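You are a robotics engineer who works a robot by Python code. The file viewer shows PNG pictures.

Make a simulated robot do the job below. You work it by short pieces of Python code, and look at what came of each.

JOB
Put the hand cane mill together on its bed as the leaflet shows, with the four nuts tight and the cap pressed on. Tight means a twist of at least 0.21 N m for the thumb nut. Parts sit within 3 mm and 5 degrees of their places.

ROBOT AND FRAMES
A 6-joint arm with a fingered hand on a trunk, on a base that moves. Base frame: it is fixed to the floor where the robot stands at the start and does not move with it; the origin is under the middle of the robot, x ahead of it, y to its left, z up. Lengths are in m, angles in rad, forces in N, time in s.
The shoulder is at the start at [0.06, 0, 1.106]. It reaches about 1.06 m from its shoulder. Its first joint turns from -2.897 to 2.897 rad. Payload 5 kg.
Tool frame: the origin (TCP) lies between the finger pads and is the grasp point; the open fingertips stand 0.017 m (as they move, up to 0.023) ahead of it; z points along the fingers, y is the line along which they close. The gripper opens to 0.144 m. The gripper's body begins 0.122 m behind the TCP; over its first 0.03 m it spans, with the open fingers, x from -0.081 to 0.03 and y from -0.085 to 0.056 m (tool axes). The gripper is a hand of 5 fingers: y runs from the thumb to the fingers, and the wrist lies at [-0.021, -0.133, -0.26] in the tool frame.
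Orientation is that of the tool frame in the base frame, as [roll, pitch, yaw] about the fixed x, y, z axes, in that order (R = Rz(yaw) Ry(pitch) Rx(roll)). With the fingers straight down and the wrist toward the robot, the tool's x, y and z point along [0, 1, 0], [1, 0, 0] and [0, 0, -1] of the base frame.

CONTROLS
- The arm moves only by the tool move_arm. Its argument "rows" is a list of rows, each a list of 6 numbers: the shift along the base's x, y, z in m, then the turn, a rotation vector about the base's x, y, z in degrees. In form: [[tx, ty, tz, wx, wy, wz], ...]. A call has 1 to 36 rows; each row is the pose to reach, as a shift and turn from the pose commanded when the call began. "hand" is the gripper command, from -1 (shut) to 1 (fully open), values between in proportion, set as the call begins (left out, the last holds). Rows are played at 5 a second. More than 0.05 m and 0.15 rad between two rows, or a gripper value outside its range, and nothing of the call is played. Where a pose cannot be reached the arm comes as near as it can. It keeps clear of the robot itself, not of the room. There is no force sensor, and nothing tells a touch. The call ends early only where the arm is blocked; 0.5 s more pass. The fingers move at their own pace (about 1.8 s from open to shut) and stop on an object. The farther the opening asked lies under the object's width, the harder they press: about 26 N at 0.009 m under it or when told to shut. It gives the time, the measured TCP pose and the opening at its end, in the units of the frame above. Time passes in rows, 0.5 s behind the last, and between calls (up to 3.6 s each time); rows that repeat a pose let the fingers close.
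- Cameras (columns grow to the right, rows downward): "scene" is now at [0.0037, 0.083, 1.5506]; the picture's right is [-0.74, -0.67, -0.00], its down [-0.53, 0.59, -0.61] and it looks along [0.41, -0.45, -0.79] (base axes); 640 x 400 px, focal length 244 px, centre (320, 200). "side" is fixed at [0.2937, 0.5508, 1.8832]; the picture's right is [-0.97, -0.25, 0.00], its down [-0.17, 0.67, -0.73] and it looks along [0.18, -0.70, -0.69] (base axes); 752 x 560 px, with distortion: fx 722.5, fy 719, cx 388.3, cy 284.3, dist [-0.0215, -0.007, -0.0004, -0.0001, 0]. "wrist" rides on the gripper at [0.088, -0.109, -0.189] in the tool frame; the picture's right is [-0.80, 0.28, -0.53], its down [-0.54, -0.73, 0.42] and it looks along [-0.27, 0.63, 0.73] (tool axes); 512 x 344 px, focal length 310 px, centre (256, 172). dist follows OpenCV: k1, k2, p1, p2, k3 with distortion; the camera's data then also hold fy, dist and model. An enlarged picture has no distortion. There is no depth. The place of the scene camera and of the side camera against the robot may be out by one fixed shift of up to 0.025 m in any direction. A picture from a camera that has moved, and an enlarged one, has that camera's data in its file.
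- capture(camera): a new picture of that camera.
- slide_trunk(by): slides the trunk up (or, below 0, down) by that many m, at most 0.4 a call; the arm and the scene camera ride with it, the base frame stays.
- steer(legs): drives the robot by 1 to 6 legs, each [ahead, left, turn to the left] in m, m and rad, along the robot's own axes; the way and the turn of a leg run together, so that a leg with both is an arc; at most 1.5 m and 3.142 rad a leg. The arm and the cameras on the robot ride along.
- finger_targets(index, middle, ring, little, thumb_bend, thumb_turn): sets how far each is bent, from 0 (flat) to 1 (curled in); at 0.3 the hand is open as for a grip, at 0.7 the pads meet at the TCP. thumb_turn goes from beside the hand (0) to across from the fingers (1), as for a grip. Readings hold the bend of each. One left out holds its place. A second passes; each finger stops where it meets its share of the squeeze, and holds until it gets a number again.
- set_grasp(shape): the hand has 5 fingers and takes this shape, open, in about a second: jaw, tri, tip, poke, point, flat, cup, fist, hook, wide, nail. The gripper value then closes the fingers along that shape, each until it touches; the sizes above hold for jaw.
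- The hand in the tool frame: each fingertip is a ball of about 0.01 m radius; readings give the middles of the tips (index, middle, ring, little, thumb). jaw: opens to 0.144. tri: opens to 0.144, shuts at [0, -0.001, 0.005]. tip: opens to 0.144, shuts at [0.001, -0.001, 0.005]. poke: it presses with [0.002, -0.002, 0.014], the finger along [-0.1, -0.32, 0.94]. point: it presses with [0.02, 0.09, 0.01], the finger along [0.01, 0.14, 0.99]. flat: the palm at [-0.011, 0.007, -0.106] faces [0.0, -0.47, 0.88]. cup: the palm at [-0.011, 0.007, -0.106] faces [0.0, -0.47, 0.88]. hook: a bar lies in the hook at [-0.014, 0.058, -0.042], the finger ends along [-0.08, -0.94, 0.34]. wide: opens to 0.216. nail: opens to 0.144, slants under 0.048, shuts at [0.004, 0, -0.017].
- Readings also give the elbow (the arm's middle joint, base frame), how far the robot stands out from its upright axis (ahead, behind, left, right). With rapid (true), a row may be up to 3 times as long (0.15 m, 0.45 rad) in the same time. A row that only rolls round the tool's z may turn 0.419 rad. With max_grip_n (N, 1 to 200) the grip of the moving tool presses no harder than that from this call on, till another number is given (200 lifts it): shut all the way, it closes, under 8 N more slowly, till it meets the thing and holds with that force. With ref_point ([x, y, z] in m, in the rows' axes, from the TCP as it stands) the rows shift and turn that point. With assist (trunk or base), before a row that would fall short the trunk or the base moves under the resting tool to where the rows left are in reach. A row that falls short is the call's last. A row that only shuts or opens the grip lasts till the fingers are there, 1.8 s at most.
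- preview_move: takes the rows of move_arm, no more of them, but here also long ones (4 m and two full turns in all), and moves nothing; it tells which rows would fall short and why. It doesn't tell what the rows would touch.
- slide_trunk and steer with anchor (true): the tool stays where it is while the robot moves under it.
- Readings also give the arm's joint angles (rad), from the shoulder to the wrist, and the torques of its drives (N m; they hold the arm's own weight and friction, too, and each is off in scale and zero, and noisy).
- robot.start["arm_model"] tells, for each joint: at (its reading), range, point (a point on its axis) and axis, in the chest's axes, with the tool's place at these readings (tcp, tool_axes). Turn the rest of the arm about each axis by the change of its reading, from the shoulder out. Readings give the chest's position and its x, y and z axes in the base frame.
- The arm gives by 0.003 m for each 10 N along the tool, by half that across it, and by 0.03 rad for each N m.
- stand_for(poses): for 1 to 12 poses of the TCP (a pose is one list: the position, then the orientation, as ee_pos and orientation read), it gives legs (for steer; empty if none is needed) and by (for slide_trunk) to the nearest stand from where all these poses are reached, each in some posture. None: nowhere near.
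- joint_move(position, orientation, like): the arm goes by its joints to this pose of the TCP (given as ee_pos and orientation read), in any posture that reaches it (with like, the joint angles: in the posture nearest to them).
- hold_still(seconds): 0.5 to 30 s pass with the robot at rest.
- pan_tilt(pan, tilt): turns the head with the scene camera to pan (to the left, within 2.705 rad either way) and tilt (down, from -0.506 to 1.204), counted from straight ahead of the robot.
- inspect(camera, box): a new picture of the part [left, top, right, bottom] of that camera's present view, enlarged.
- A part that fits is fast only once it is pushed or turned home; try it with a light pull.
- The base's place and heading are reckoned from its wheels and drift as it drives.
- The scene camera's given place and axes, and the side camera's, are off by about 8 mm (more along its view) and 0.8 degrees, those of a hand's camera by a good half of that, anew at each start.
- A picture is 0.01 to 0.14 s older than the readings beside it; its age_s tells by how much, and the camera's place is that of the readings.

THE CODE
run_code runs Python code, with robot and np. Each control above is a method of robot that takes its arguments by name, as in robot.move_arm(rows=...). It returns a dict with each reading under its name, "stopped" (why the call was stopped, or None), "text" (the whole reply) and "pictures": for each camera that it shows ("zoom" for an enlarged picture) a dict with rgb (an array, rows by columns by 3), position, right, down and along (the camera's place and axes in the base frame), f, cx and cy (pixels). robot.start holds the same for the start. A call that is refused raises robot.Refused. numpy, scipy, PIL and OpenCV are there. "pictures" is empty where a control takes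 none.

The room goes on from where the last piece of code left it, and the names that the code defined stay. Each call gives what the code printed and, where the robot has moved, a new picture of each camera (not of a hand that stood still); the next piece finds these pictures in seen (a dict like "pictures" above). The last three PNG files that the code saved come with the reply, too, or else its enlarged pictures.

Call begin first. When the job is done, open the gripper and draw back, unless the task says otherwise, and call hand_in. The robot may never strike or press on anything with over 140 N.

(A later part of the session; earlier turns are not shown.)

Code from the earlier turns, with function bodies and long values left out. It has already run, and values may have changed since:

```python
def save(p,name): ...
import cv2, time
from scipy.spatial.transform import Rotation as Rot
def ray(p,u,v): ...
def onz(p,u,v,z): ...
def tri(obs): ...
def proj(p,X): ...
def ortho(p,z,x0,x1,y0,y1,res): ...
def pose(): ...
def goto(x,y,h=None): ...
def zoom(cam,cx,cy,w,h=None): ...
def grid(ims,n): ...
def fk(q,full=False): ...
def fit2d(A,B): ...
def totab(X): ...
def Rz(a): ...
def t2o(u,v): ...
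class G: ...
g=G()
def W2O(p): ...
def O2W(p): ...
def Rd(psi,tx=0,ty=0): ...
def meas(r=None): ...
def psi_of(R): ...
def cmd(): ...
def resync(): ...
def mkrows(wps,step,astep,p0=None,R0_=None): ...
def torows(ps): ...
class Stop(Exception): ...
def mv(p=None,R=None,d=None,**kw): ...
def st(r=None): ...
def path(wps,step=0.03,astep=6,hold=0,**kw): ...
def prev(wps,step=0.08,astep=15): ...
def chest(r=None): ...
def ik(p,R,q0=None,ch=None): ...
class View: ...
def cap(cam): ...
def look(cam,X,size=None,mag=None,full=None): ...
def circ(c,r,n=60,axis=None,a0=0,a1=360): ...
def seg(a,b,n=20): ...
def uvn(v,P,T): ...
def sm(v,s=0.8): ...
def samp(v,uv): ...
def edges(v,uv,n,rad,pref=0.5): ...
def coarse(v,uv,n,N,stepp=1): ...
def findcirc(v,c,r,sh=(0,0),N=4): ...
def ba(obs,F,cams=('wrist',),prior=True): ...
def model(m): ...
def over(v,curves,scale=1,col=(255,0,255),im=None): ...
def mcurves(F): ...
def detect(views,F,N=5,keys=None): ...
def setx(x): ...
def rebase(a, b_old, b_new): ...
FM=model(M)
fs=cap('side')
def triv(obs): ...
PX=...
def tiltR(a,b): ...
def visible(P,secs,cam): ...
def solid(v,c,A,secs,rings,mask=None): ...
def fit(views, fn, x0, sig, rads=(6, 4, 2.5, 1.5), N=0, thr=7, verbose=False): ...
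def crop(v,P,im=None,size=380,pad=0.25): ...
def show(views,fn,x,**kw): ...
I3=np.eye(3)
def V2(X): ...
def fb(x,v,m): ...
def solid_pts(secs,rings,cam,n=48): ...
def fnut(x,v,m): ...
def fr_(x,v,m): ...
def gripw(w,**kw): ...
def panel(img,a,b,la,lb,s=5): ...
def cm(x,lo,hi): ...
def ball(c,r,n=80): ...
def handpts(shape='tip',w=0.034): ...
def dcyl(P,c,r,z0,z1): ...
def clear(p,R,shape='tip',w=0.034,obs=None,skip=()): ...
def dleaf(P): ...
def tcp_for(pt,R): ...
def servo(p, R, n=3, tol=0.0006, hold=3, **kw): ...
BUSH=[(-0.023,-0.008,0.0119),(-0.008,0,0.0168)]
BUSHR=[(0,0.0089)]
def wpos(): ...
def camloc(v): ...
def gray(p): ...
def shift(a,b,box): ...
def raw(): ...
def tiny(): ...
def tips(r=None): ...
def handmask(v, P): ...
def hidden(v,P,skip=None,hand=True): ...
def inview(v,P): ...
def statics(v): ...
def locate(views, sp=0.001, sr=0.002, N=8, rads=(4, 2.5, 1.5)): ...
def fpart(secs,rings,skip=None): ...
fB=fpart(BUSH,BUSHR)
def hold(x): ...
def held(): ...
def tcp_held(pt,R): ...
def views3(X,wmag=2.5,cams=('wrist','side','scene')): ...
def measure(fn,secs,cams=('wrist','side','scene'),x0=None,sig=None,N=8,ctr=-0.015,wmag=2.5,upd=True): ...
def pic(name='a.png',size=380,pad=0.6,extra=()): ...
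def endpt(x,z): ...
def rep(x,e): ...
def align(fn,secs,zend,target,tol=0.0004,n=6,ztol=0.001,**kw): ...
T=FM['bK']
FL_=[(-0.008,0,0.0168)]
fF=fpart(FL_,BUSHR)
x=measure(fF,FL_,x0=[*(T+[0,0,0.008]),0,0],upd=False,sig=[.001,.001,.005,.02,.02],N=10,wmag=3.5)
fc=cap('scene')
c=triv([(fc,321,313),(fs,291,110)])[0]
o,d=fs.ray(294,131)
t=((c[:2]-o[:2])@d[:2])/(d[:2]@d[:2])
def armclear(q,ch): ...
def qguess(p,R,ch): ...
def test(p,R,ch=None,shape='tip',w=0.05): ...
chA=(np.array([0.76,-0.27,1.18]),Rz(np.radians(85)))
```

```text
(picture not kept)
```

```python
def base_to(u,v,hd,turn_first=True):
    r=g.last;X,Y,H=r['robot x, y, heading'];tx,ty,_=W2O([u,v,0]);h=g.TH+np.radians(hd);dh=float((h-H+np.pi)%(2*np.pi)-np.pi)
    H2=H+dh if turn_first else H;d=np.array([tx-X,ty-Y]);leg=[float(np.cos(H2)*d[0]+np.sin(H2)*d[1]),float(-np.sin(H2)*d[0]+np.cos(H2)*d[1]),0]
    legs=[leg] if abs(dh)<0.03 else ([[0,0,dh],leg] if turn_first else [leg,[0,0,dh]])
    g.last=robot.steer(legs=legs);print('steer',g.last['stopped']);g.last=robot.hold_still(seconds=1);resync();g.off[:]=0
    print('base',O2W([*g.last['robot x, y, heading'][:2],0]),np.degrees(g.last['robot x, y, heading'][2]-g.TH))
def reloc(N=30,sp=0.01,sr=0.01,mag=1.8):
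    f=cap('wrist');vs=[f,look('wrist',[0.6,0.2,0.87],mag=mag,full=f)] if N<10 else [f]
    p0=f.tool[0].copy();C0,R0_=f.C.copy(),f.R.copy()
    e=locate(vs,sp,sr,N=N,rads=(6,4,2.5,1.5));print('reloc',g.lq)
    if e is None or g.lq[0]<0.5: return vs
    # keep the yaw and the shift seen at the bed
    Q=f.R@R0_.T;a=Rot.from_matrix(Q).as_rotvec()[2];b=np.array([0.6,0.2,0.87]);b_old=C0+Q.T@(b-f.C)
    rebase(-a,b_old,b);print('moved frame by',np.round((b-b_old)*1e3,1),np.degrees(a));return vs
def recal_scene(N=30):
    f=cap('scene');v=look('scene',[0.6,0.22,0.87],mag=4,full=f);e=locate([v],0.004,0.006,N=N,rads=(6,4,2.5,1.5));print('scene',g.lq)
    if e is not None and g.lq[0]>0.5: g.cal['scene']=np.r_[v.R0.T@(v.C-v.C0),Rot.from_matrix(v.R0.T@v.R).as_rotvec()]
    return v
g.last=robot.slide_trunk(by=0.06);resync()
base_to(0.76,-0.27,85)
g.last=robot.pan_tilt(pan=0.1,tilt=1.0)
print(meas()[0],psi_of(meas()[1]))
mv([0.54,0.14,1.09],Rd(20),hold=3);st()
vs=reloc();vs2=reloc(N=5,sp=0.002,sr=0.003);v=recal_scene()
save(grid([over(u,[statics(u)],col=(0,255,255)) for u in [vs[0],vs2[1],v]],3),'a.png')
```

```text
steer None
base [ 0.7488 -0.2698  0.    ] 85.65378123612102
[0.542  0.2857 1.1624] 76.56622173258754
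t296 p [0.5409 0.1416 1.0892] psi 20.1 err mm [ 0.9  1.6 -0.8] deg [-0.22 -0.24  0.06] w 0.0429 q [-0.93  0.04  0.    2.03 -1.09  1.73  1.72] chest z 1.165
reloc (0.99, 888, array([ 9.4, -0.8, -0.2, -0.2, -0.1, -9.8]))
moved frame by [10.  -1.4 -0.2] -0.5621676291792356
reloc (0.99, 1591, array([-0.1,  0.2,  0.2, -0.9, -0.4,  0.2]))
moved frame by [0.  0.  0.2] 0.009827563078200683
scene (0.9, 810, array([-7.5,  3.3, -1.7, -0.1, -1. ,  0.3]))
at 296 s; pictures: scene, wrist, side, a.png
```

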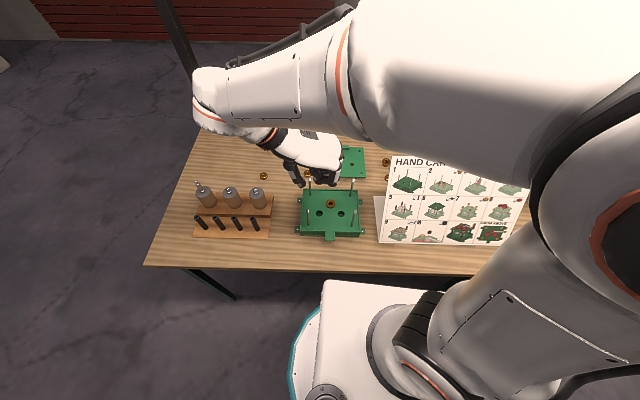

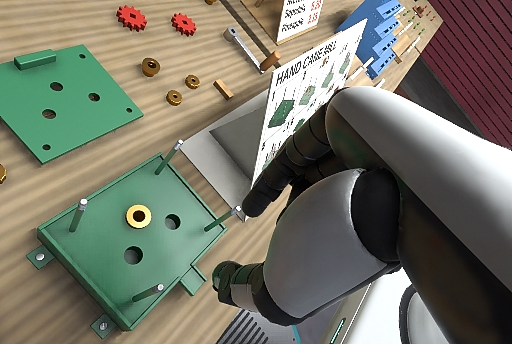

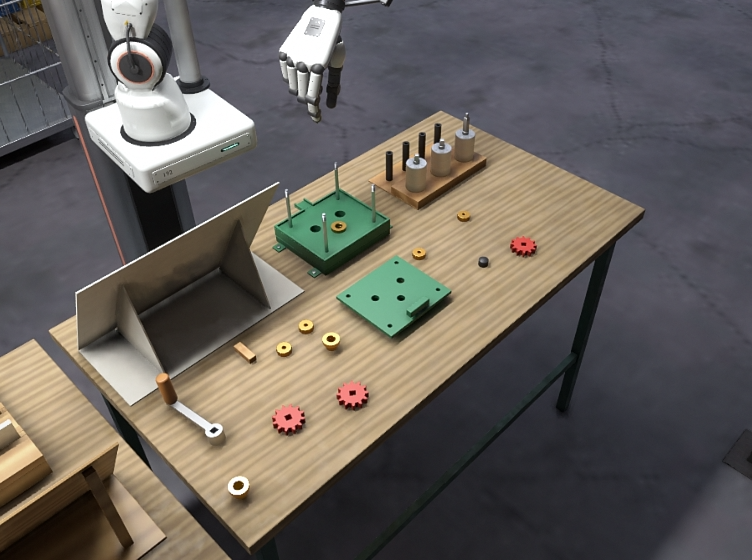

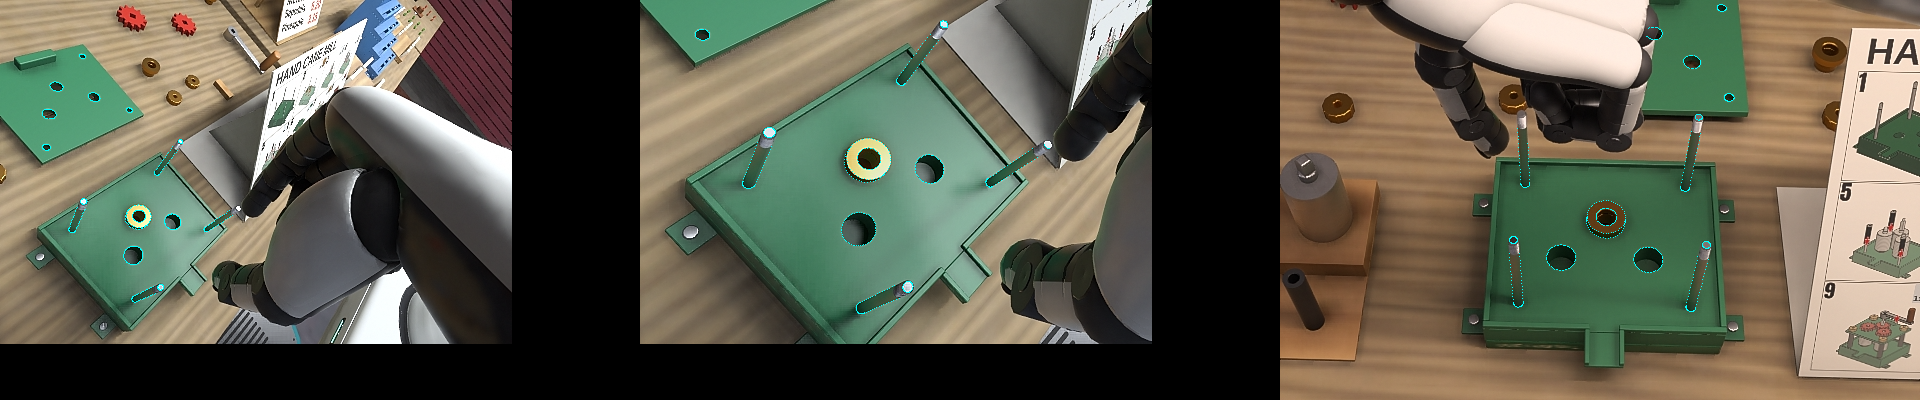

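```python
def check(wps,w=None):
    q=np.array(g.last['joint angles']);ch=chest();ma=9;mh=(9,None);me=0
    for p,R in mkrows(wps,0.03,10):
        p=O2W(p);R=Rz(-g.TH)@R;q,e=ik(p,R,q,ch);ma=min(ma,armclear(q,ch));me=max(me,e);mh=min(mh,clear(p,R,g.shape,w or max(0.01,g.last['width'])),key=lambda t:t[0])
    return ma,mh,me,q
def go(wps,minh=0.012,**kw):
    wps=[(np.array(p,float),Rd(R) if np.isscalar(R) else R) for p,R in wps]
    ma,mh,me,q=check(wps)
    if ma<0.02 or mh[0]<minh or me>0.001:
        print('REFUSED by check',ma,mh,me,q);raise Stop('check')
    t=prev(wps,0.1,20)
    if 'fall short' in t: print(t[:400]);raise Stop('preview')
    return path(wps,**kw)
def findon(fn,X,mag=3.5,N=16,x0=None,sig=None,cams=('wrist',)):
    vv=views3(X,mag,cams);x0=[*X,0,0] if x0 is None else x0
    x=fit(vv,fn,x0,sig or [.005,.005,0,0,0],N=N);g.vv=vv;g.use=vv;g.fn=fn;g.x=x;return x
def pick_bush(X,R):
    R=np.array(R);X=np.array([X[0],X[1],0.823])
    servo(tcp_for(X+[0,0,0.03],R),R,n=1,step=0.02)
    x=findon(fB,X);print('found',x[:3],g.q);assert g.q[0]>0.55
    X=x[:3];print(servo(tcp_for(X+[0,0,-0.002],R),R,step=0.008))
    mv(hand=-1,max_grip_n=10,hold=6);st();hold(x)
    mv(d=[0,0,0.02],step=0.006,hold=1)
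    x=findon(fB,held()[:3],x0=held(),sig=[.002,.002,.001,.03,.03],N=8);print('held',x,g.q);hold(x)
X=fs.onz(331,338,0.823);x=findon(fB,X,cams=('side',));print(x,g.q);bB=x[:3]
X=fs.onz(239,485,0.823);x=findon(fB,X,cams=('side',));print(x,g.q);bC=x[:3]
gripw(0.05)
R=Rd(25,0,-12)
go([([0.58,0.32,1.08],R),([0.72,0.43,1.02],R),([bB[0],bB[1],0.93],R)])
pick_bush(bB,R);pic()
```

```text
[0.8284 0.4436 0.823  0.     0.    ] [0.9]
[1.1506 0.573  0.823  0.     0.    ] [0.87]
found [0.8285 0.4437 0.823 ] [0.91]
[-0.     -0.0001 -0.0007]
t312 p [0.8288 0.4449 0.8259] psi 25.1 err mm [ 1.6  2.  -0.2] deg [-0.02  0.09  0.12] w 0.0303 q [-0.18  0.94  0.    1.4  -1.17  1.12  1.42] chest z 1.1642
held [ 0.8276  0.4451  0.8434 -0.0154  0.0109] [0.9]
at 313 s; pictures: scene, wrist, side, a.png
```

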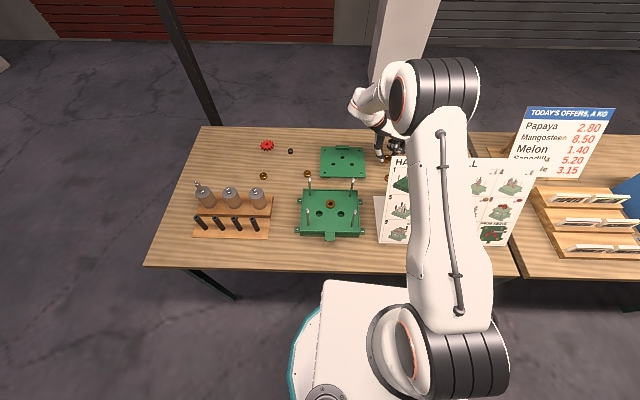

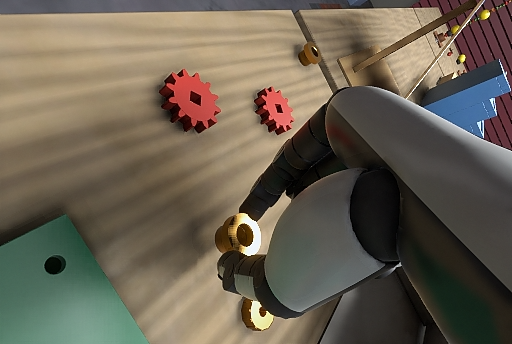

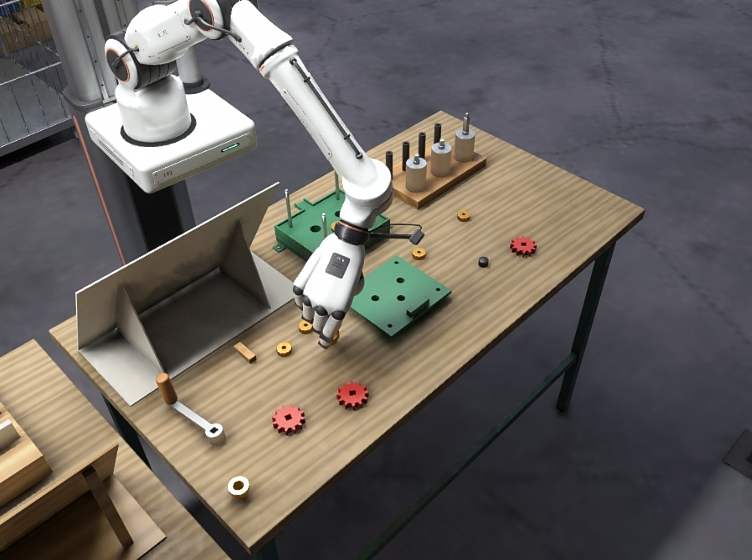

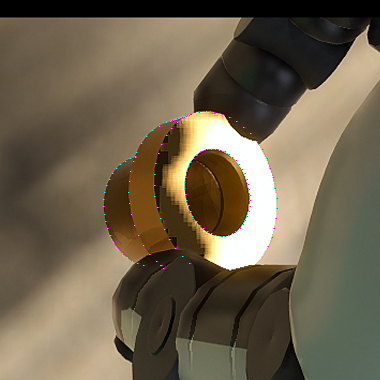

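```python
def insert_bush(key,R):
    T=FM['b'+key]
    go([(tcp_held(T+[0,0,0.06],R),R),(tcp_held(T+[0,0,0.023+0.008],R)+g.off,R)],minh=0.008,step=0.015,hold=2)
    x,e=align(fB,BUSH,-0.023,T+[0,0,0.002],tol=0.0005)
    for i in range(4):
        dz=min(0.005,e[2]+0.002+0.006) if i==0 else min(0.003,e[2]+0.006)
        mv(d=[-0.6*e[0],-0.6*e[1],-dz] if i else [0,0,-dz],step=0.002,hold=2)
        x=measure(fB,BUSH);e=endpt(x,-0.023)-T;rep(x,e)
        if e[2]>-0.001: print('blocked');pic();return False
        if e[2]<-0.0045 and np.hypot(*e[:2])<0.0006: break
    st();gripw(0.041,hold=5)
    x=measure(fF,FL_,x0=[*(T+[0,0,0.008]),0,0],upd=False,sig=[.001,.001,.005,.02,.02],N=14);rep(x,x[:3]-T);pic()
    return x
R=Rd(8,0,-12)
go([([bB[0],bB[1],0.95],Rd(25,0,-12)),([0.70,0.42,1.02],Rd(20,0,-12)),([0.57,0.25,1.02],R),(tcp_held(FM['bL']+[0,0,0.16],R),R)])
x=insert_bush('L',R)
```

```text
err mm [ 0.32 -0.92  4.25] tilt [-0.9  0.7] ['wr', 'si', 'sc'] [0.8, 0.88, 0.81] w 0.0305
err mm [-0.49  0.51 -0.04] tilt [-0.3  0.4] ['wr', 'si', 'sc'] [0.53, 0.84, 0.85] w 0.0305
err mm [-0.34 -0.65 -0.27] tilt [-0.7  0.7] ['wr', 'si', 'sc'] [0.75, 0.89, 0.71] w 0.0305
err mm [ 0.85  0.13 -0.28] tilt [-0.8  0.8] ['wr', 'si', 'sc'] [0.74, 0.81, 0.87] w 0.0305
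err mm [ 0.19 -0.43  0.7 ] tilt [-0.9  0.7] ['wr', 'si', 'sc'] [0.76, 0.84, 0.85] w 0.0305
err mm [ 0.36 -0.57 -1.69] tilt [-0.3  1. ] ['wr', 'si', 'sc'] [0.77, 0.82, 0.7] w 0.0305
err mm [ 0.88  0.17 -3.99] tilt [-0.4  0.9] ['wr', 'si', 'sc'] [0.71, 0.76, 0.54] w 0.0305
err mm [-0.24  0.43 -5.56] tilt [-0.8  0.9] ['wr', 'si', 'sc'] [0.78, 0.75, 0.51] w 0.0305
t326 p [0.5619 0.1839 0.8586] psi 8.4 err mm [1.6 1.5 1.2] deg [-0.11  0.13  0.36] w 0.0305 q [-0.76  0.66  0.    1.83 -0.89  1.44  1.92] chest z 1.1641
err mm [-0.42 -0.26  8.23] tilt [-0.4 -0.1] ['wr', 'si', 'sc'] [0.85, 0.82, 0.98] w 0.0415
at 328 s; pictures: scene, wrist, side, a.png
```

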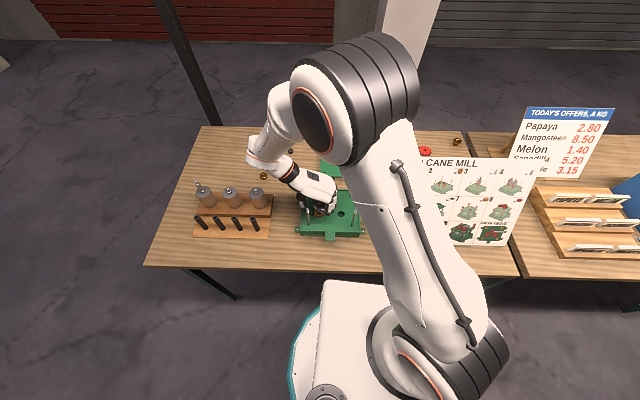

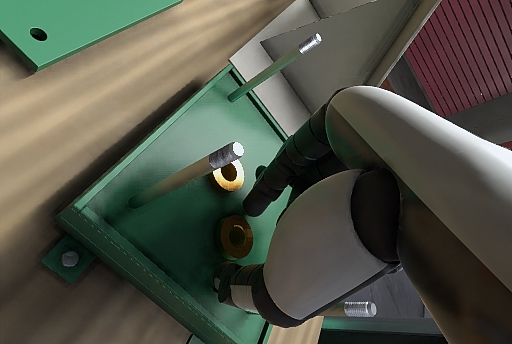

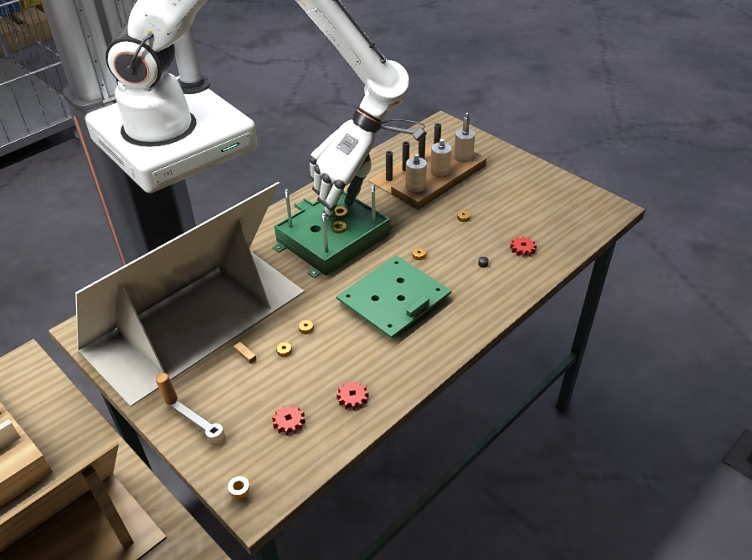

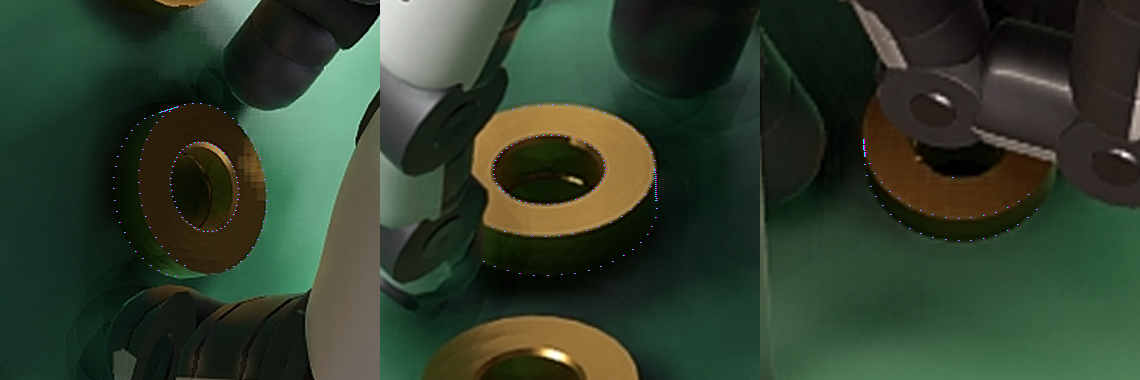

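```python
g.solids['bushL']=(x[:3],I3,FL_,BUSHR);del g.marks['bL']
mv(d=[0,0,0.03],step=0.01);mv(d=[0,0,0.13])
gripw(0.05)
go([([0.60,0.34,1.06],Rd(25,0,-12)),([0.75,0.47,1.08],Rd(35,0,-12)),([0.95,0.52,1.06],Rd(45,0,-12))],hold=3);st()
fc=cap('scene');fw=cap('wrist')
print([fc.onz(u,v,0.8) for u,v in [(501,178),(496,151),(585,178)]],[fs.onz(u,v,0.8) for u,v in [(121,487),(167,538),(132,548)]])
save(cv2.resize(fw.rgb,None,fx=1.5,fy=1.5),'a.png')
```

```text
t339 p [0.9509 0.5237 1.0579] psi 45.0 err mm [ 0.9  3.7 -2.1] deg [-0.16 -0.21 -0.03] w 0.0479 q [ 0.03  0.73  0.    1.14 -0.97  1.12  0.61] chest z 1.1647
[array([1.2827, 0.3897, 0.8   ]), array([1.316 , 0.5375, 0.8   ]), array([1.6189, 0.3995, 0.8   ])] [array([1.2837, 0.4227, 0.8   ]), array([1.2806, 0.5544, 0.8   ]), array([1.3285, 0.5296, 0.8   ])]
at 339 s; pictures: scene, wrist, side, a.png
```

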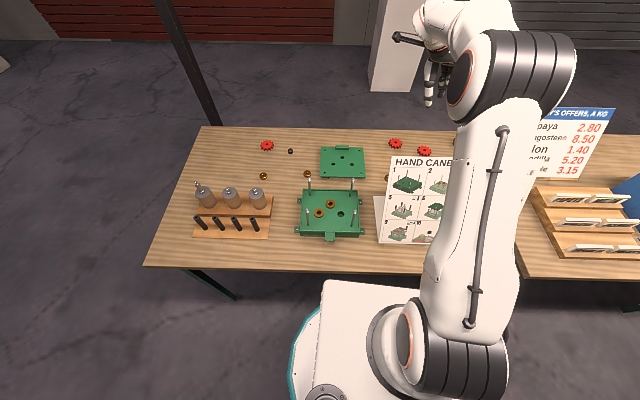

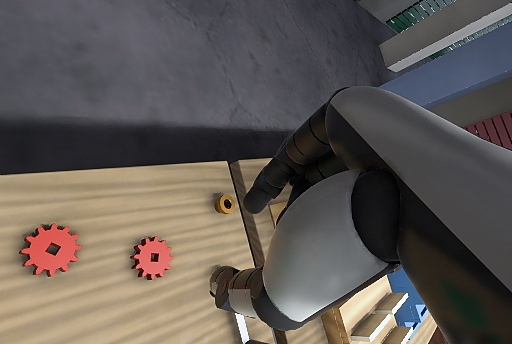

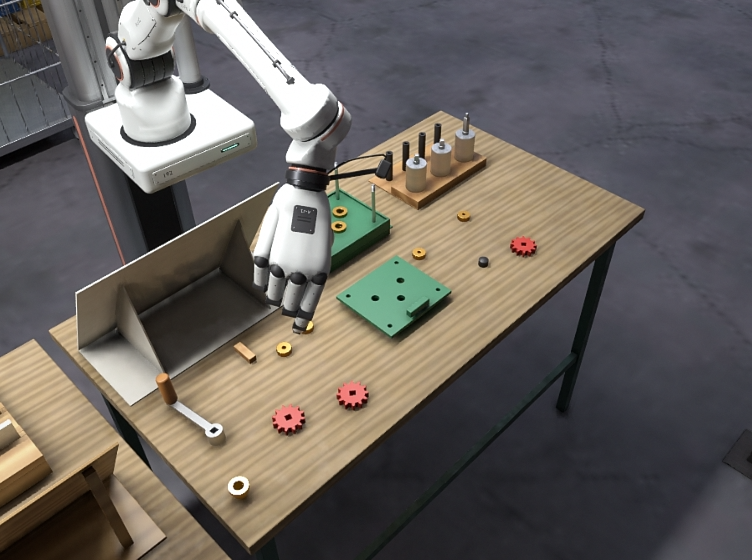

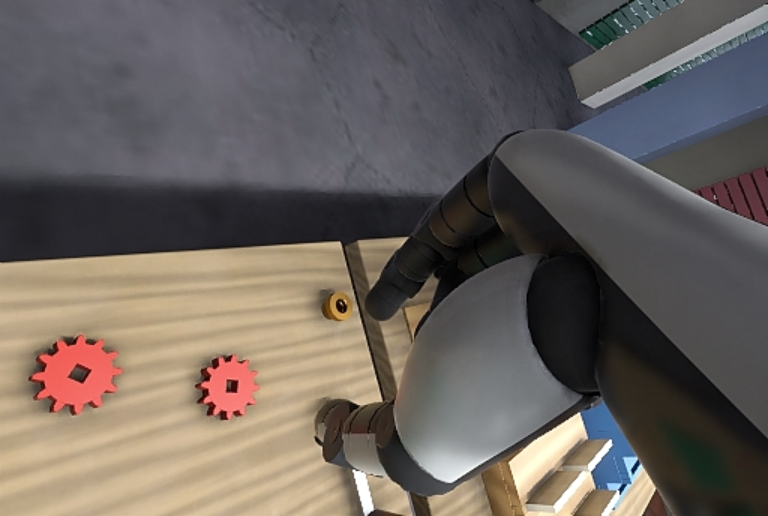

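```python
R=Rd(55,0,-12)
print((handpts('tip',0.05)@R.T+tcp_for(bC,R))[:,0].max())
go([([1.12,0.56,0.97],R),(tcp_for(bC+[0,0,0.07],R),R)])
pick_bush(bC,R);pic()
go([([1.14,0.565,0.96],R),([0.95,0.52,1.04],Rd(45,0,-12)),([0.72,0.46,1.04],Rd(40,0,-12)),([0.58,0.34,1.05],Rd(50,0,-12))]);st()
```

```text
1.2157319400392714
found [1.1501 0.5718 0.823 ] [0.93]
[ 0.0015 -0.0019 -0.0008]
t350 p [1.1484 0.5749 0.8261] psi 54.9 err mm [ 1.1  2.3 -2.5] deg [-0.23  0.12 -0.13] w 0.0254 q [ 0.31  1.39  0.    0.53 -0.7   0.78  0.25] chest z 1.164
held [1.1517 0.5721 0.8434 0.004  0.0232] [0.89]
t358 p [0.579  0.34   1.0465] psi 49.9 err mm [-1.  -0.  -3.5] deg [ 0.14 -0.23 -0.12] w 0.0259 q [-0.64  0.4   0.    1.68 -1.14  1.35  1.16] chest z 1.1645
at 357 s; pictures: scene, wrist, side, a.png
```

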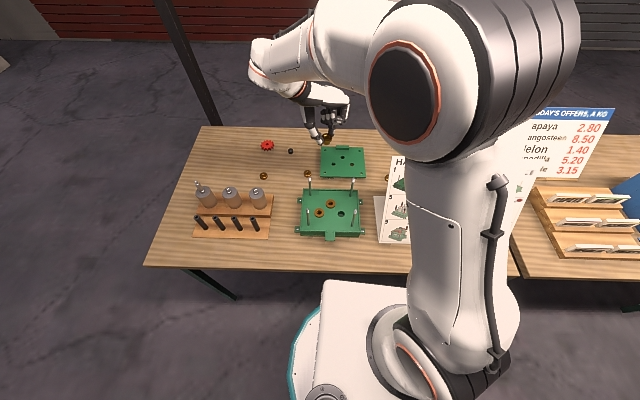

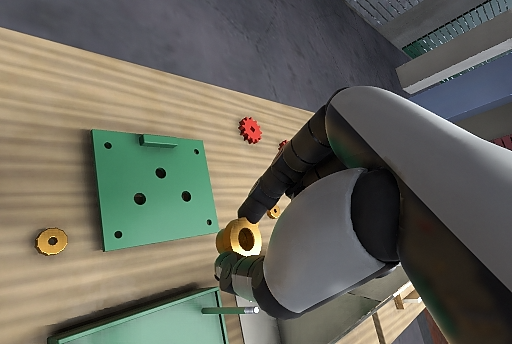

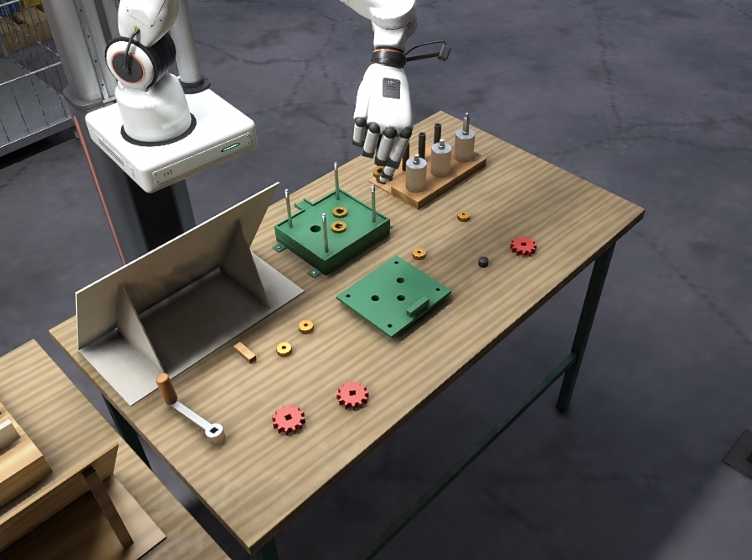

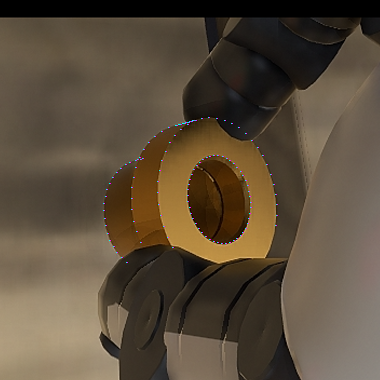

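```python
base_to(0.55,-0.38,85)
g.last=robot.pan_tilt(pan=0.0,tilt=0.9)
go([([0.56,0.14,1.09],Rd(35))],hold=3)
vs=reloc();vs2=reloc(N=5,sp=0.002,sr=0.003);v=recal_scene()
R=Rd(85,0,-12);print(test(FM['bR']+[0,0,0.02],R))
go([([0.6,0.18,1.05],Rd(60,0,-12)),(tcp_held(FM['bR']+[0,0,0.16],R),R)])
x=insert_bush('R',R)
```

```text
steer None
base [ 0.5518 -0.376  -0.    ] 84.92955383148077
reloc (0.9, 1066, array([-2. , -3.4,  0.7, -0. , -2.1, -2.7]))
moved frame by [-1.3 -3.6  0.8] -0.15428200600499656
reloc (0.89, 1896, array([ 0. ,  0.2, -0. , -0.5, -0.8,  0.4]))
moved frame by [ 0.2  0.1 -0. ] 0.025377172983003647
scene (0.86, 883, array([-0. , -1.4,  1.3, -0.6,  0.4, -0.9]))
(array([ 0.02,  0.4 ,  0.  ,  2.33,  0.67, -0.33, -0.62]), np.float64(0.0), 'arm-leaf 0.204', 'hand 0.018 rodFR')
err mm [0.92 1.85 5.26] tilt [-0.1  3.9] ['wr', 'si'] [0.75, 0.83] w 0.0265
err mm [-0.26 -0.61 -0.28] tilt [0.2 4.1] ['wr', 'si'] [0.76, 0.83] w 0.0265
err mm [-0.22 -0.54  0.03] tilt [0.1 4. ] ['wr', 'si'] [0.76, 0.85] w 0.0265
err mm [ 0.28  0.23 -0.12] tilt [0.1 4. ] ['wr', 'si'] [0.77, 0.76] w 0.0265
err mm [ 0.53  0.91 -2.35] tilt [0.7 4.8] ['wr', 'si'] [0.86, 0.74] w 0.0265
err mm [-0.13  0.36 -4.85] tilt [0.8 4.4] ['wr', 'si'] [0.75, 0.66] w 0.0265
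t373 p [0.637  0.1847 0.8608] psi 85.1 err mm [ 3.4  1.1 -0.3] deg [0.09 0.02 0.13] w 0.0265 q [ 0.01  0.39  0.    2.33 -2.63  0.33  2.35] chest z 1.1641
err mm [ 1.05 -0.82  8.18] tilt [-0.3  0.2] ['wr', 'si'] [0.72, 0.99] w 0.0402
at 376 s; pictures: scene, wrist, side, a.png
```

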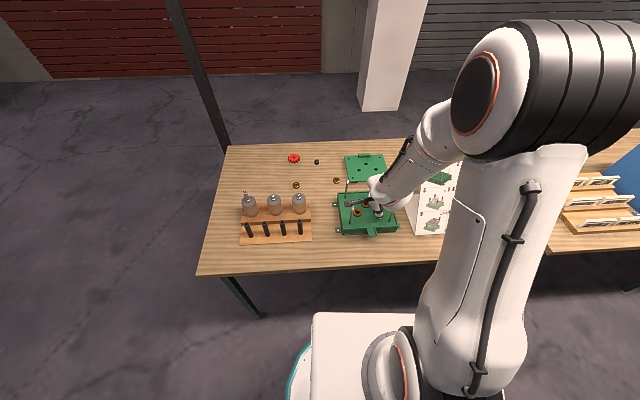

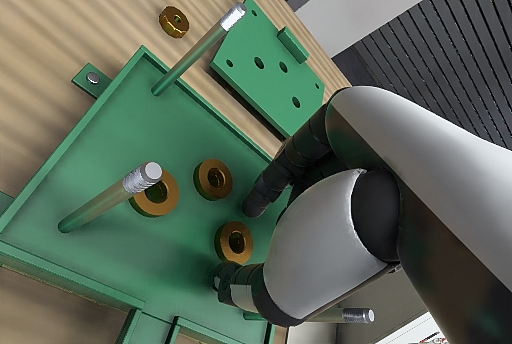

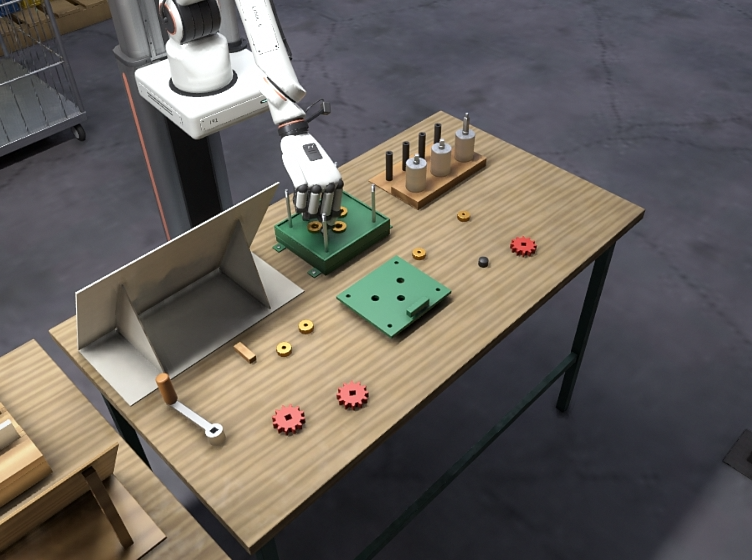

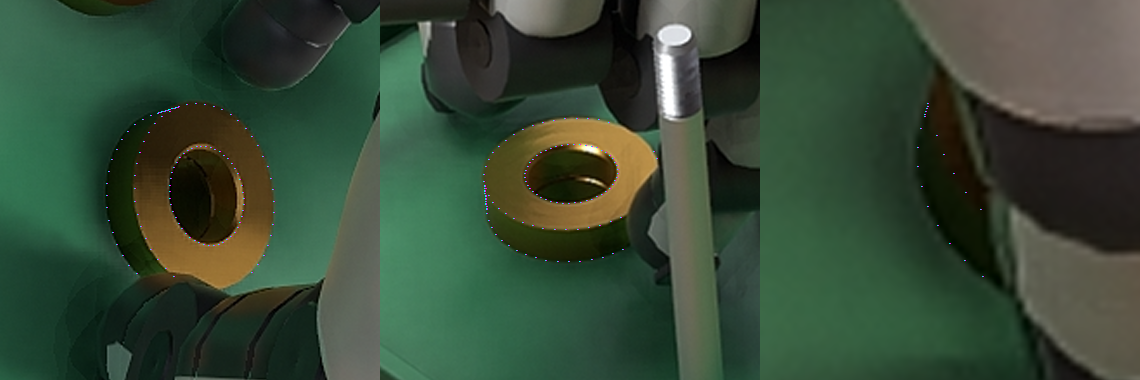

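```python
g.solids['bushR']=(x[:3],I3,FL_,BUSHR);del g.marks['bR']
mv(d=[0,0,0.03],step=0.01);mv(d=[0,0,0.13],step=0.02);st()
go([([0.56,0.2,1.07],Rd(70))],hold=3,astep=3);st()
for k in 'KLR':
    c=g.solids.pop('bush'+k)[0];x=measure(fF,FL_,x0=[*c,0,0],upd=False,sig=[.001,.001,.002,.02,.02],N=6,wmag=3.5);rep(x,x[:3]-FM['b'+k]);g.solids['bush'+k]=(x[:3],I3,FL_,BUSHR)
ROL=[(-0.070,0,0.0241),(0,0.0085,0.0079)]
fRo=fpart(ROL,[])
go([([0.30,0.2,1.07],Rd(80)),([0.18,0.19,1.04],Rd(80))],hold=3);st()
RP={}
ims=[]
for k,u in [('king',0.16),('r1',0.255),('r2',0.35)]:
    X=np.array([u,0.225,0.895]);x=findon(fRo,X,sig=[.005,.005,.002,0,0],cams=('side','scene'),N=20);print(k,x,g.q);RP[k]=x[:3]
    if k!='r2':
      for cam in('wrist','side','scene'):
        v=look(cam,x[:3]+[0,0,0.02],mag=4 if cam=='wrist' else 6);ims.append(crop(v,np.array([x[:3]+[0,0,h] for h in np.arange(0,0.061,0.01)]),size=500,pad=0.25))
save(grid(ims,3),'a.png')
```

```text
t378 p [0.6336 0.1822 1.0198] psi 85.2 err mm [-0.  -1.4 -1.3] deg [0.21 0.12 0.15] w 0.0402 q [ 0.01  0.    0.    2.29 -0.77  0.29  0.48] chest z 1.1641
t380 p [0.5628 0.1981 1.069 ] psi 70.1 err mm [ 2.8 -1.9 -1. ] deg [ 0.14 -0.05  0.1 ] w 0.0402 q [-0.13 -0.05  0.    2.2  -0.7   0.52  0.7 ] chest z 1.1641
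err mm [ 1.01 -0.43  8.21] tilt [-0.3  0.2] ['wr', 'si', 'sc'] [0.98, 0.95, 0.89] w 0.0402
err mm [-0.38 -0.37  8.19] tilt [-0.2  0.2] ['wr', 'si', 'sc'] [0.98, 0.96, 0.86] w 0.0402
err mm [ 1.06 -0.81  8.19] tilt [-0.3  0.1] ['wr', 'si', 'sc'] [0.96, 0.95, 0.89] w 0.0402
t385 p [0.1847 0.1876 1.0414] psi 79.8 err mm [ 4.7 -2.4  1.4] deg [ 0.06  0.22 -0.16] w 0.0402 q [-0.87  0.35  0.    1.78 -1.02  0.9   1.23] chest z 1.1649
king [0.1702 0.225  0.8947 0.     0.    ] [0.7, 0.61]
r1 [0.2602 0.225  0.8948 0.     0.    ] [0.75, 0.67]
r2 [0.3503 0.225  0.8949 0.     0.    ] [0.69, 0.69]
at 385 s; pictures: scene, wrist, side, a.png
```

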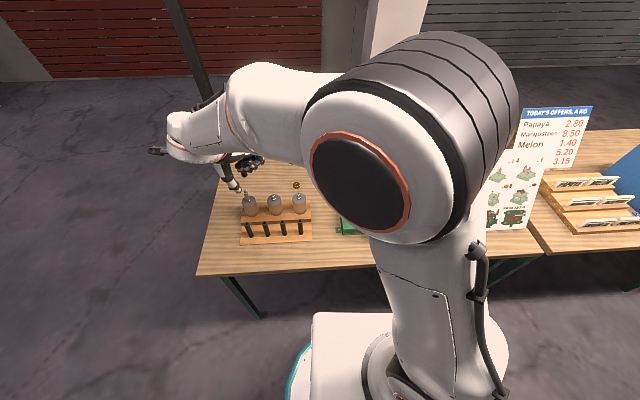

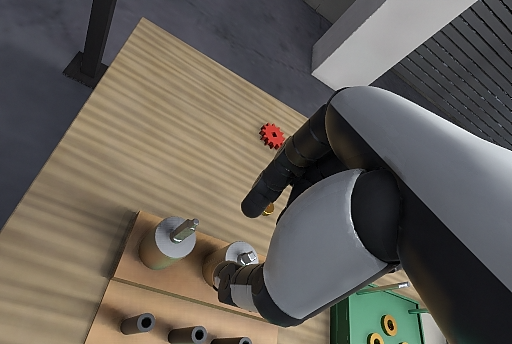

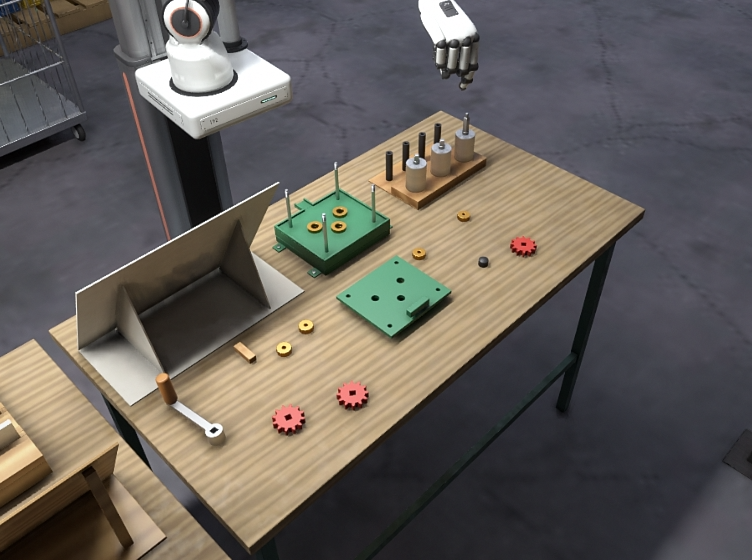

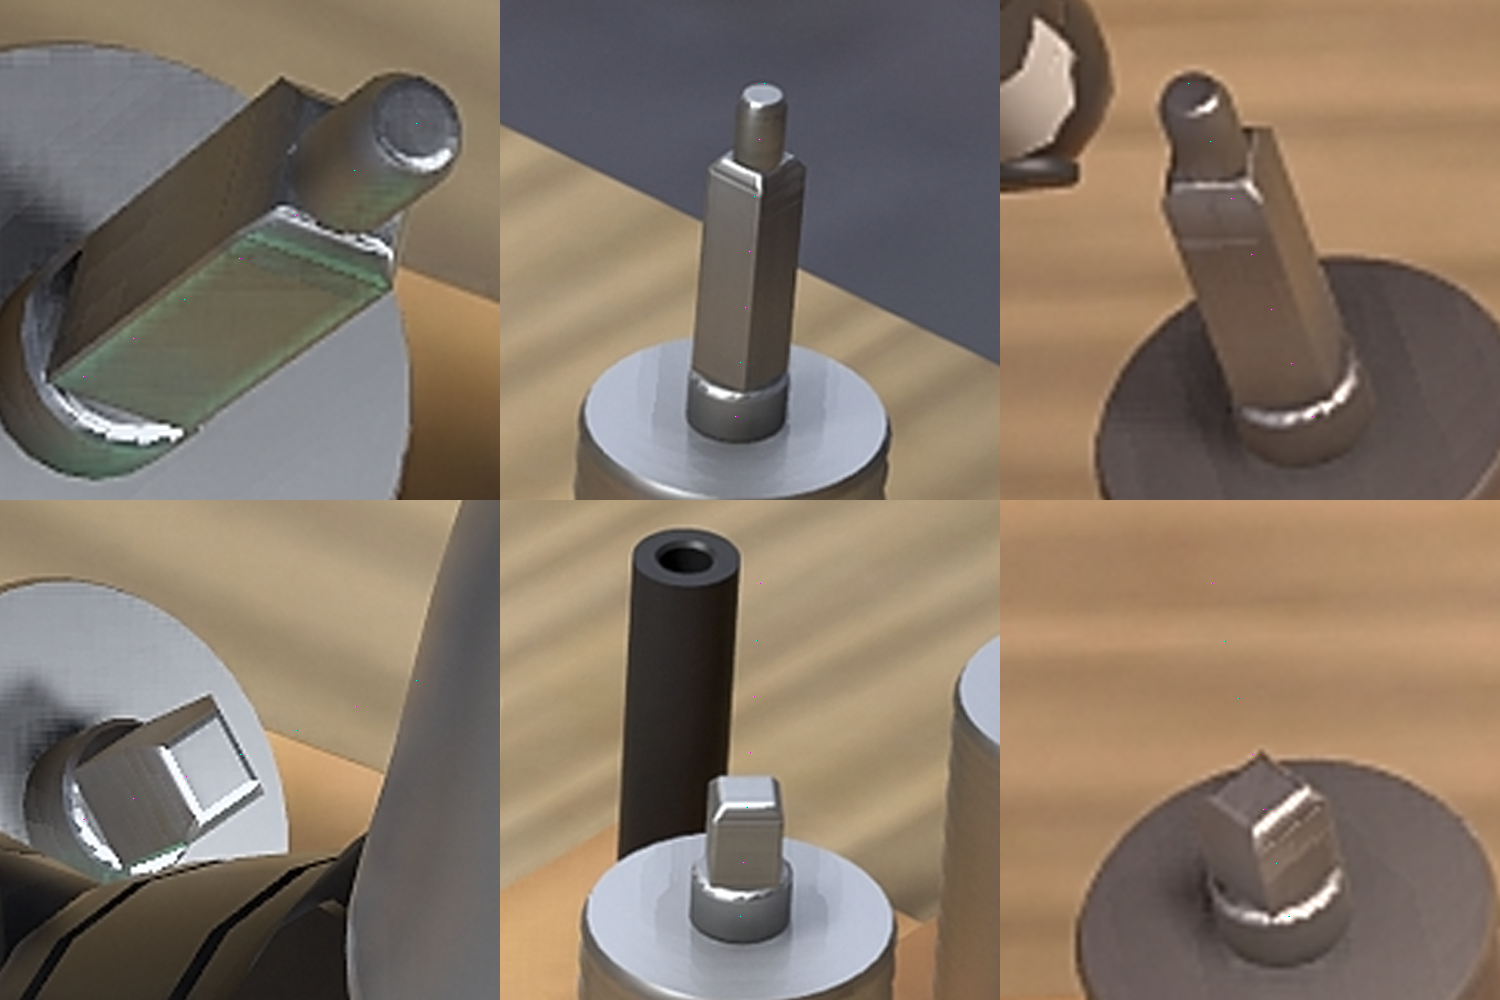

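```python
def prism(v,c,A,half,z0,z1,htop,ztop):
    # visible edges of a square shaft with a chamfered top
    cam=A.T@(v.C-c);Ps=[];Ts=[];vis=[];cs=np.array([[1,1],[-1,1],[-1,-1],[1,-1]],float);nr=[(cs[i]+cs[(i+1)%4])/2 for i in range(4)];fv=[n@cam[:2]>half for n in nr]
    for i in range(4):
        P,T=seg([*(cs[i]*half),z0],[*(cs[i]*half),z1],14);Ps.append(P);Ts.append(T);vis+=[fv[i] or fv[i-1]]*14
        if htop:
            a,b=cs[i]*htop,cs[(i+1)%4]*htop;P,T=seg([*(a+.1*(b-a)),ztop],[*(b+.1*(a-b)),ztop],10);Ps.append(P);Ts.append(T);vis+=[True]*10
    return np.vstack(Ps)@A.T+c,np.vstack(Ts)@A.T,np.array(vis)
KING=[(-0.070,0,0.0241),(0,0.0085,0.0079),(0.047,0.057,0.004)]
def froller(king,body=True,skip=None):
    secs=(KING if king else ROL)[0 if body else 2:]
    def fn(x,v,m):
        A=tiltR(x[3],x[4])@Rz(x[5])
        P2,T2,vis=prism(v,x[:3],A,0.0055,0.0095,0.042 if king else 0.019,0 if king else 0.0045,0.0225)
        if secs:
            P,T=solid_pts(secs,[],A.T@(v.C-x[:3]))
            if m is None: vis=np.r_[visible(P,secs+[(0.0085,0.045 if king else 0.022,0.006)],A.T@(v.C-x[:3])),vis]
            P2=np.vstack([P@A.T+x[:3],P2]);T2=np.vstack([T@A.T,T2])
        if m is None: m=vis&inview(v,P2)&~hidden(v,P2,skip)
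        return P2[m],T2[m],m
    return fn
fK=froller(True);fS=froller(False)
ims=[];YAW={}
for k,fn,y in [('king',fK,0),('r1',fS,45),('r2',fS,45)]:
    x=findon(fn,RP[k],x0=[*RP[k],0,0,np.radians(y)],sig=[.001,.001,.001,0,0,.15],cams=('side','scene'),N=4);print(k,x,np.degrees(x[5]),g.q);YAW[k]=np.degrees(x[5])
def pick_roller(k,fn,psi,hz,F=20):
    X=RP[k];R=Rd(psi);top=0.06 if k=='king' else 0.024
    gripw(0.03)
    go([(tcp_for(X+[0,0,top+0.05],R),R)]);servo(tcp_for(X+[0,0,top+0.018],R),R,n=1,step=0.015)
    x=findon(fn,X,x0=[*X,0,0,np.radians(YAW[k])],sig=[.003,.003,0,0,0,.1],N=10,mag=3);print('found',x,g.q)
    if g.q[0]>0.5: X=x[:3]
    print(servo(tcp_for(X+[0,0,hz],R),R,step=0.008));t0=np.array(g.last['joint torques'])
    mv(hand=-1,max_grip_n=F,hold=6);st();print(g.last['fingertips']);hold([*X,0,0]);g.hyaw=x[5]-np.radians(psi)
    mv(d=[0,0,0.012],step=0.003,hold=2);print(np.array(g.last['joint torques'])-t0)
def heldy(): return np.r_[held(),g.hyaw+np.radians(psi_of(meas()[1]))]
pick_roller('king',fK,90,0.034)
x=findon(fK,held()[:3]-[0,0,0.015],x0=heldy(),sig=[.002,.002,.004,.03,.03,.1],N=10,mag=2.5,cams=('wrist','side','scene'));print(x,heldy(),g.q);pic(pad=0.3)
```

```text
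king [ 0.17    0.2249  0.8946  0.      0.     -0.0049] -0.2790462345882404 [0.74, 0.65]
r1 [0.2602 0.225  0.8948 0.     0.     0.7925] 45.4063042197286 [0.8, 0.67]
r2 [0.3502 0.225  0.8948 0.     0.     0.7703] 44.13728663562185 [0.82, 0.76]
found [0.1709 0.2265 0.8947 0.     0.     0.0107] [0.62]
[-0.0002  0.0001 -0.0003]
t396 p [0.171  0.2274 0.9331] psi 89.9 err mm [ 3.7  0.6 -0.6] deg [ 0.32 -0.   -0.08] w 0.0019 q [-0.81  0.56  0.    1.76 -1.12  0.58  1.37] chest z 1.1649
[[0.0012, 0.0102, 0.0074], [-0.0118, -0.0033, -0.0835], [-0.0354, -0.0073, -0.0921], [-0.0524, -0.0079, -0.1], [0.0, -0.0162, 0.0041]]
[-0.37 -4.83 -0.31 -4.44 -0.43 -0.38  0.08]
[ 0.1695  0.2247  0.9054 -0.0104 -0.0055 -0.0611] [ 0.1698  0.2255  0.905  -0.      0.      0.0094] [0.45, 0.41, 0.6]
at 397 s; pictures: scene, wrist, side, a.png
```

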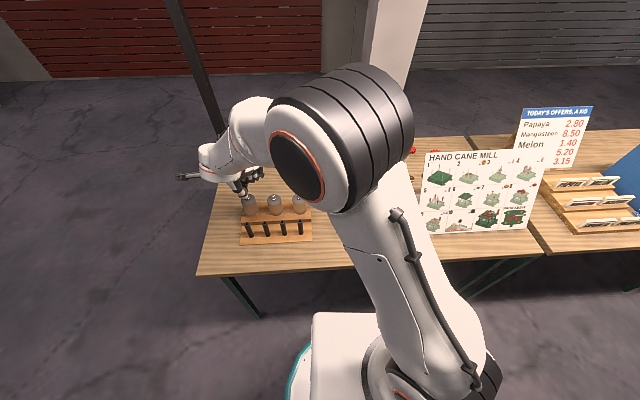

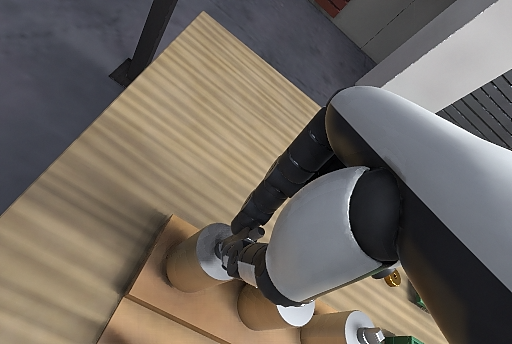

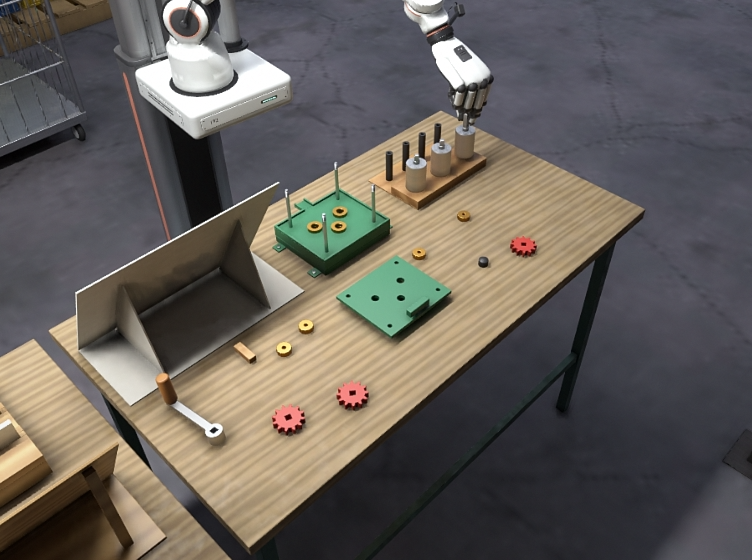

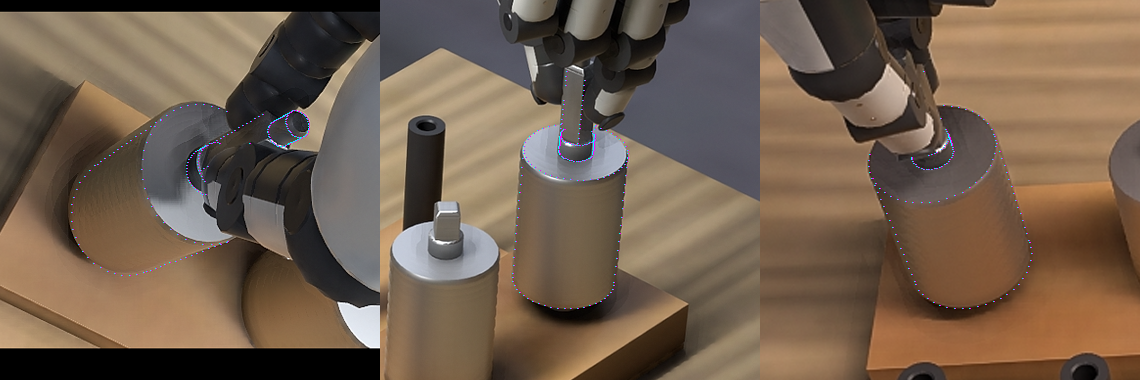

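```python
mv(d=[0,0,0.025],step=0.004,hold=2);st()
x=findon(fK,held()[:3]-[0,0,0.03],x0=heldy(),sig=[.002,.002,.004,.03,.03,.1],N=10,mag=2.5,cams=('wrist','side','scene'));print(x,heldy(),g.q)
v=g.vv[1];pic(pad=0.3,extra=[crop(v,np.array([endpt(x,-h) for h in np.arange(0.07,0.101,0.005)]),pad=0.6)])
```

```text
t399 p [0.1701 0.227  0.971 ] psi 89.9 err mm [2.8 0.3 0.3] deg [ 0.32 -0.   -0.08] w 0.0012 q [-0.81  0.5   0.    1.75 -1.03  0.64  1.24] chest z 1.1649
[ 0.1707  0.2247  0.9329 -0.0216  0.0275  0.0904] [ 0.1699  0.2262  0.9326 -0.      0.      0.0094] [0.41, 0.74, 0.24]
at 399 s; pictures: scene, wrist, side, a.png
```

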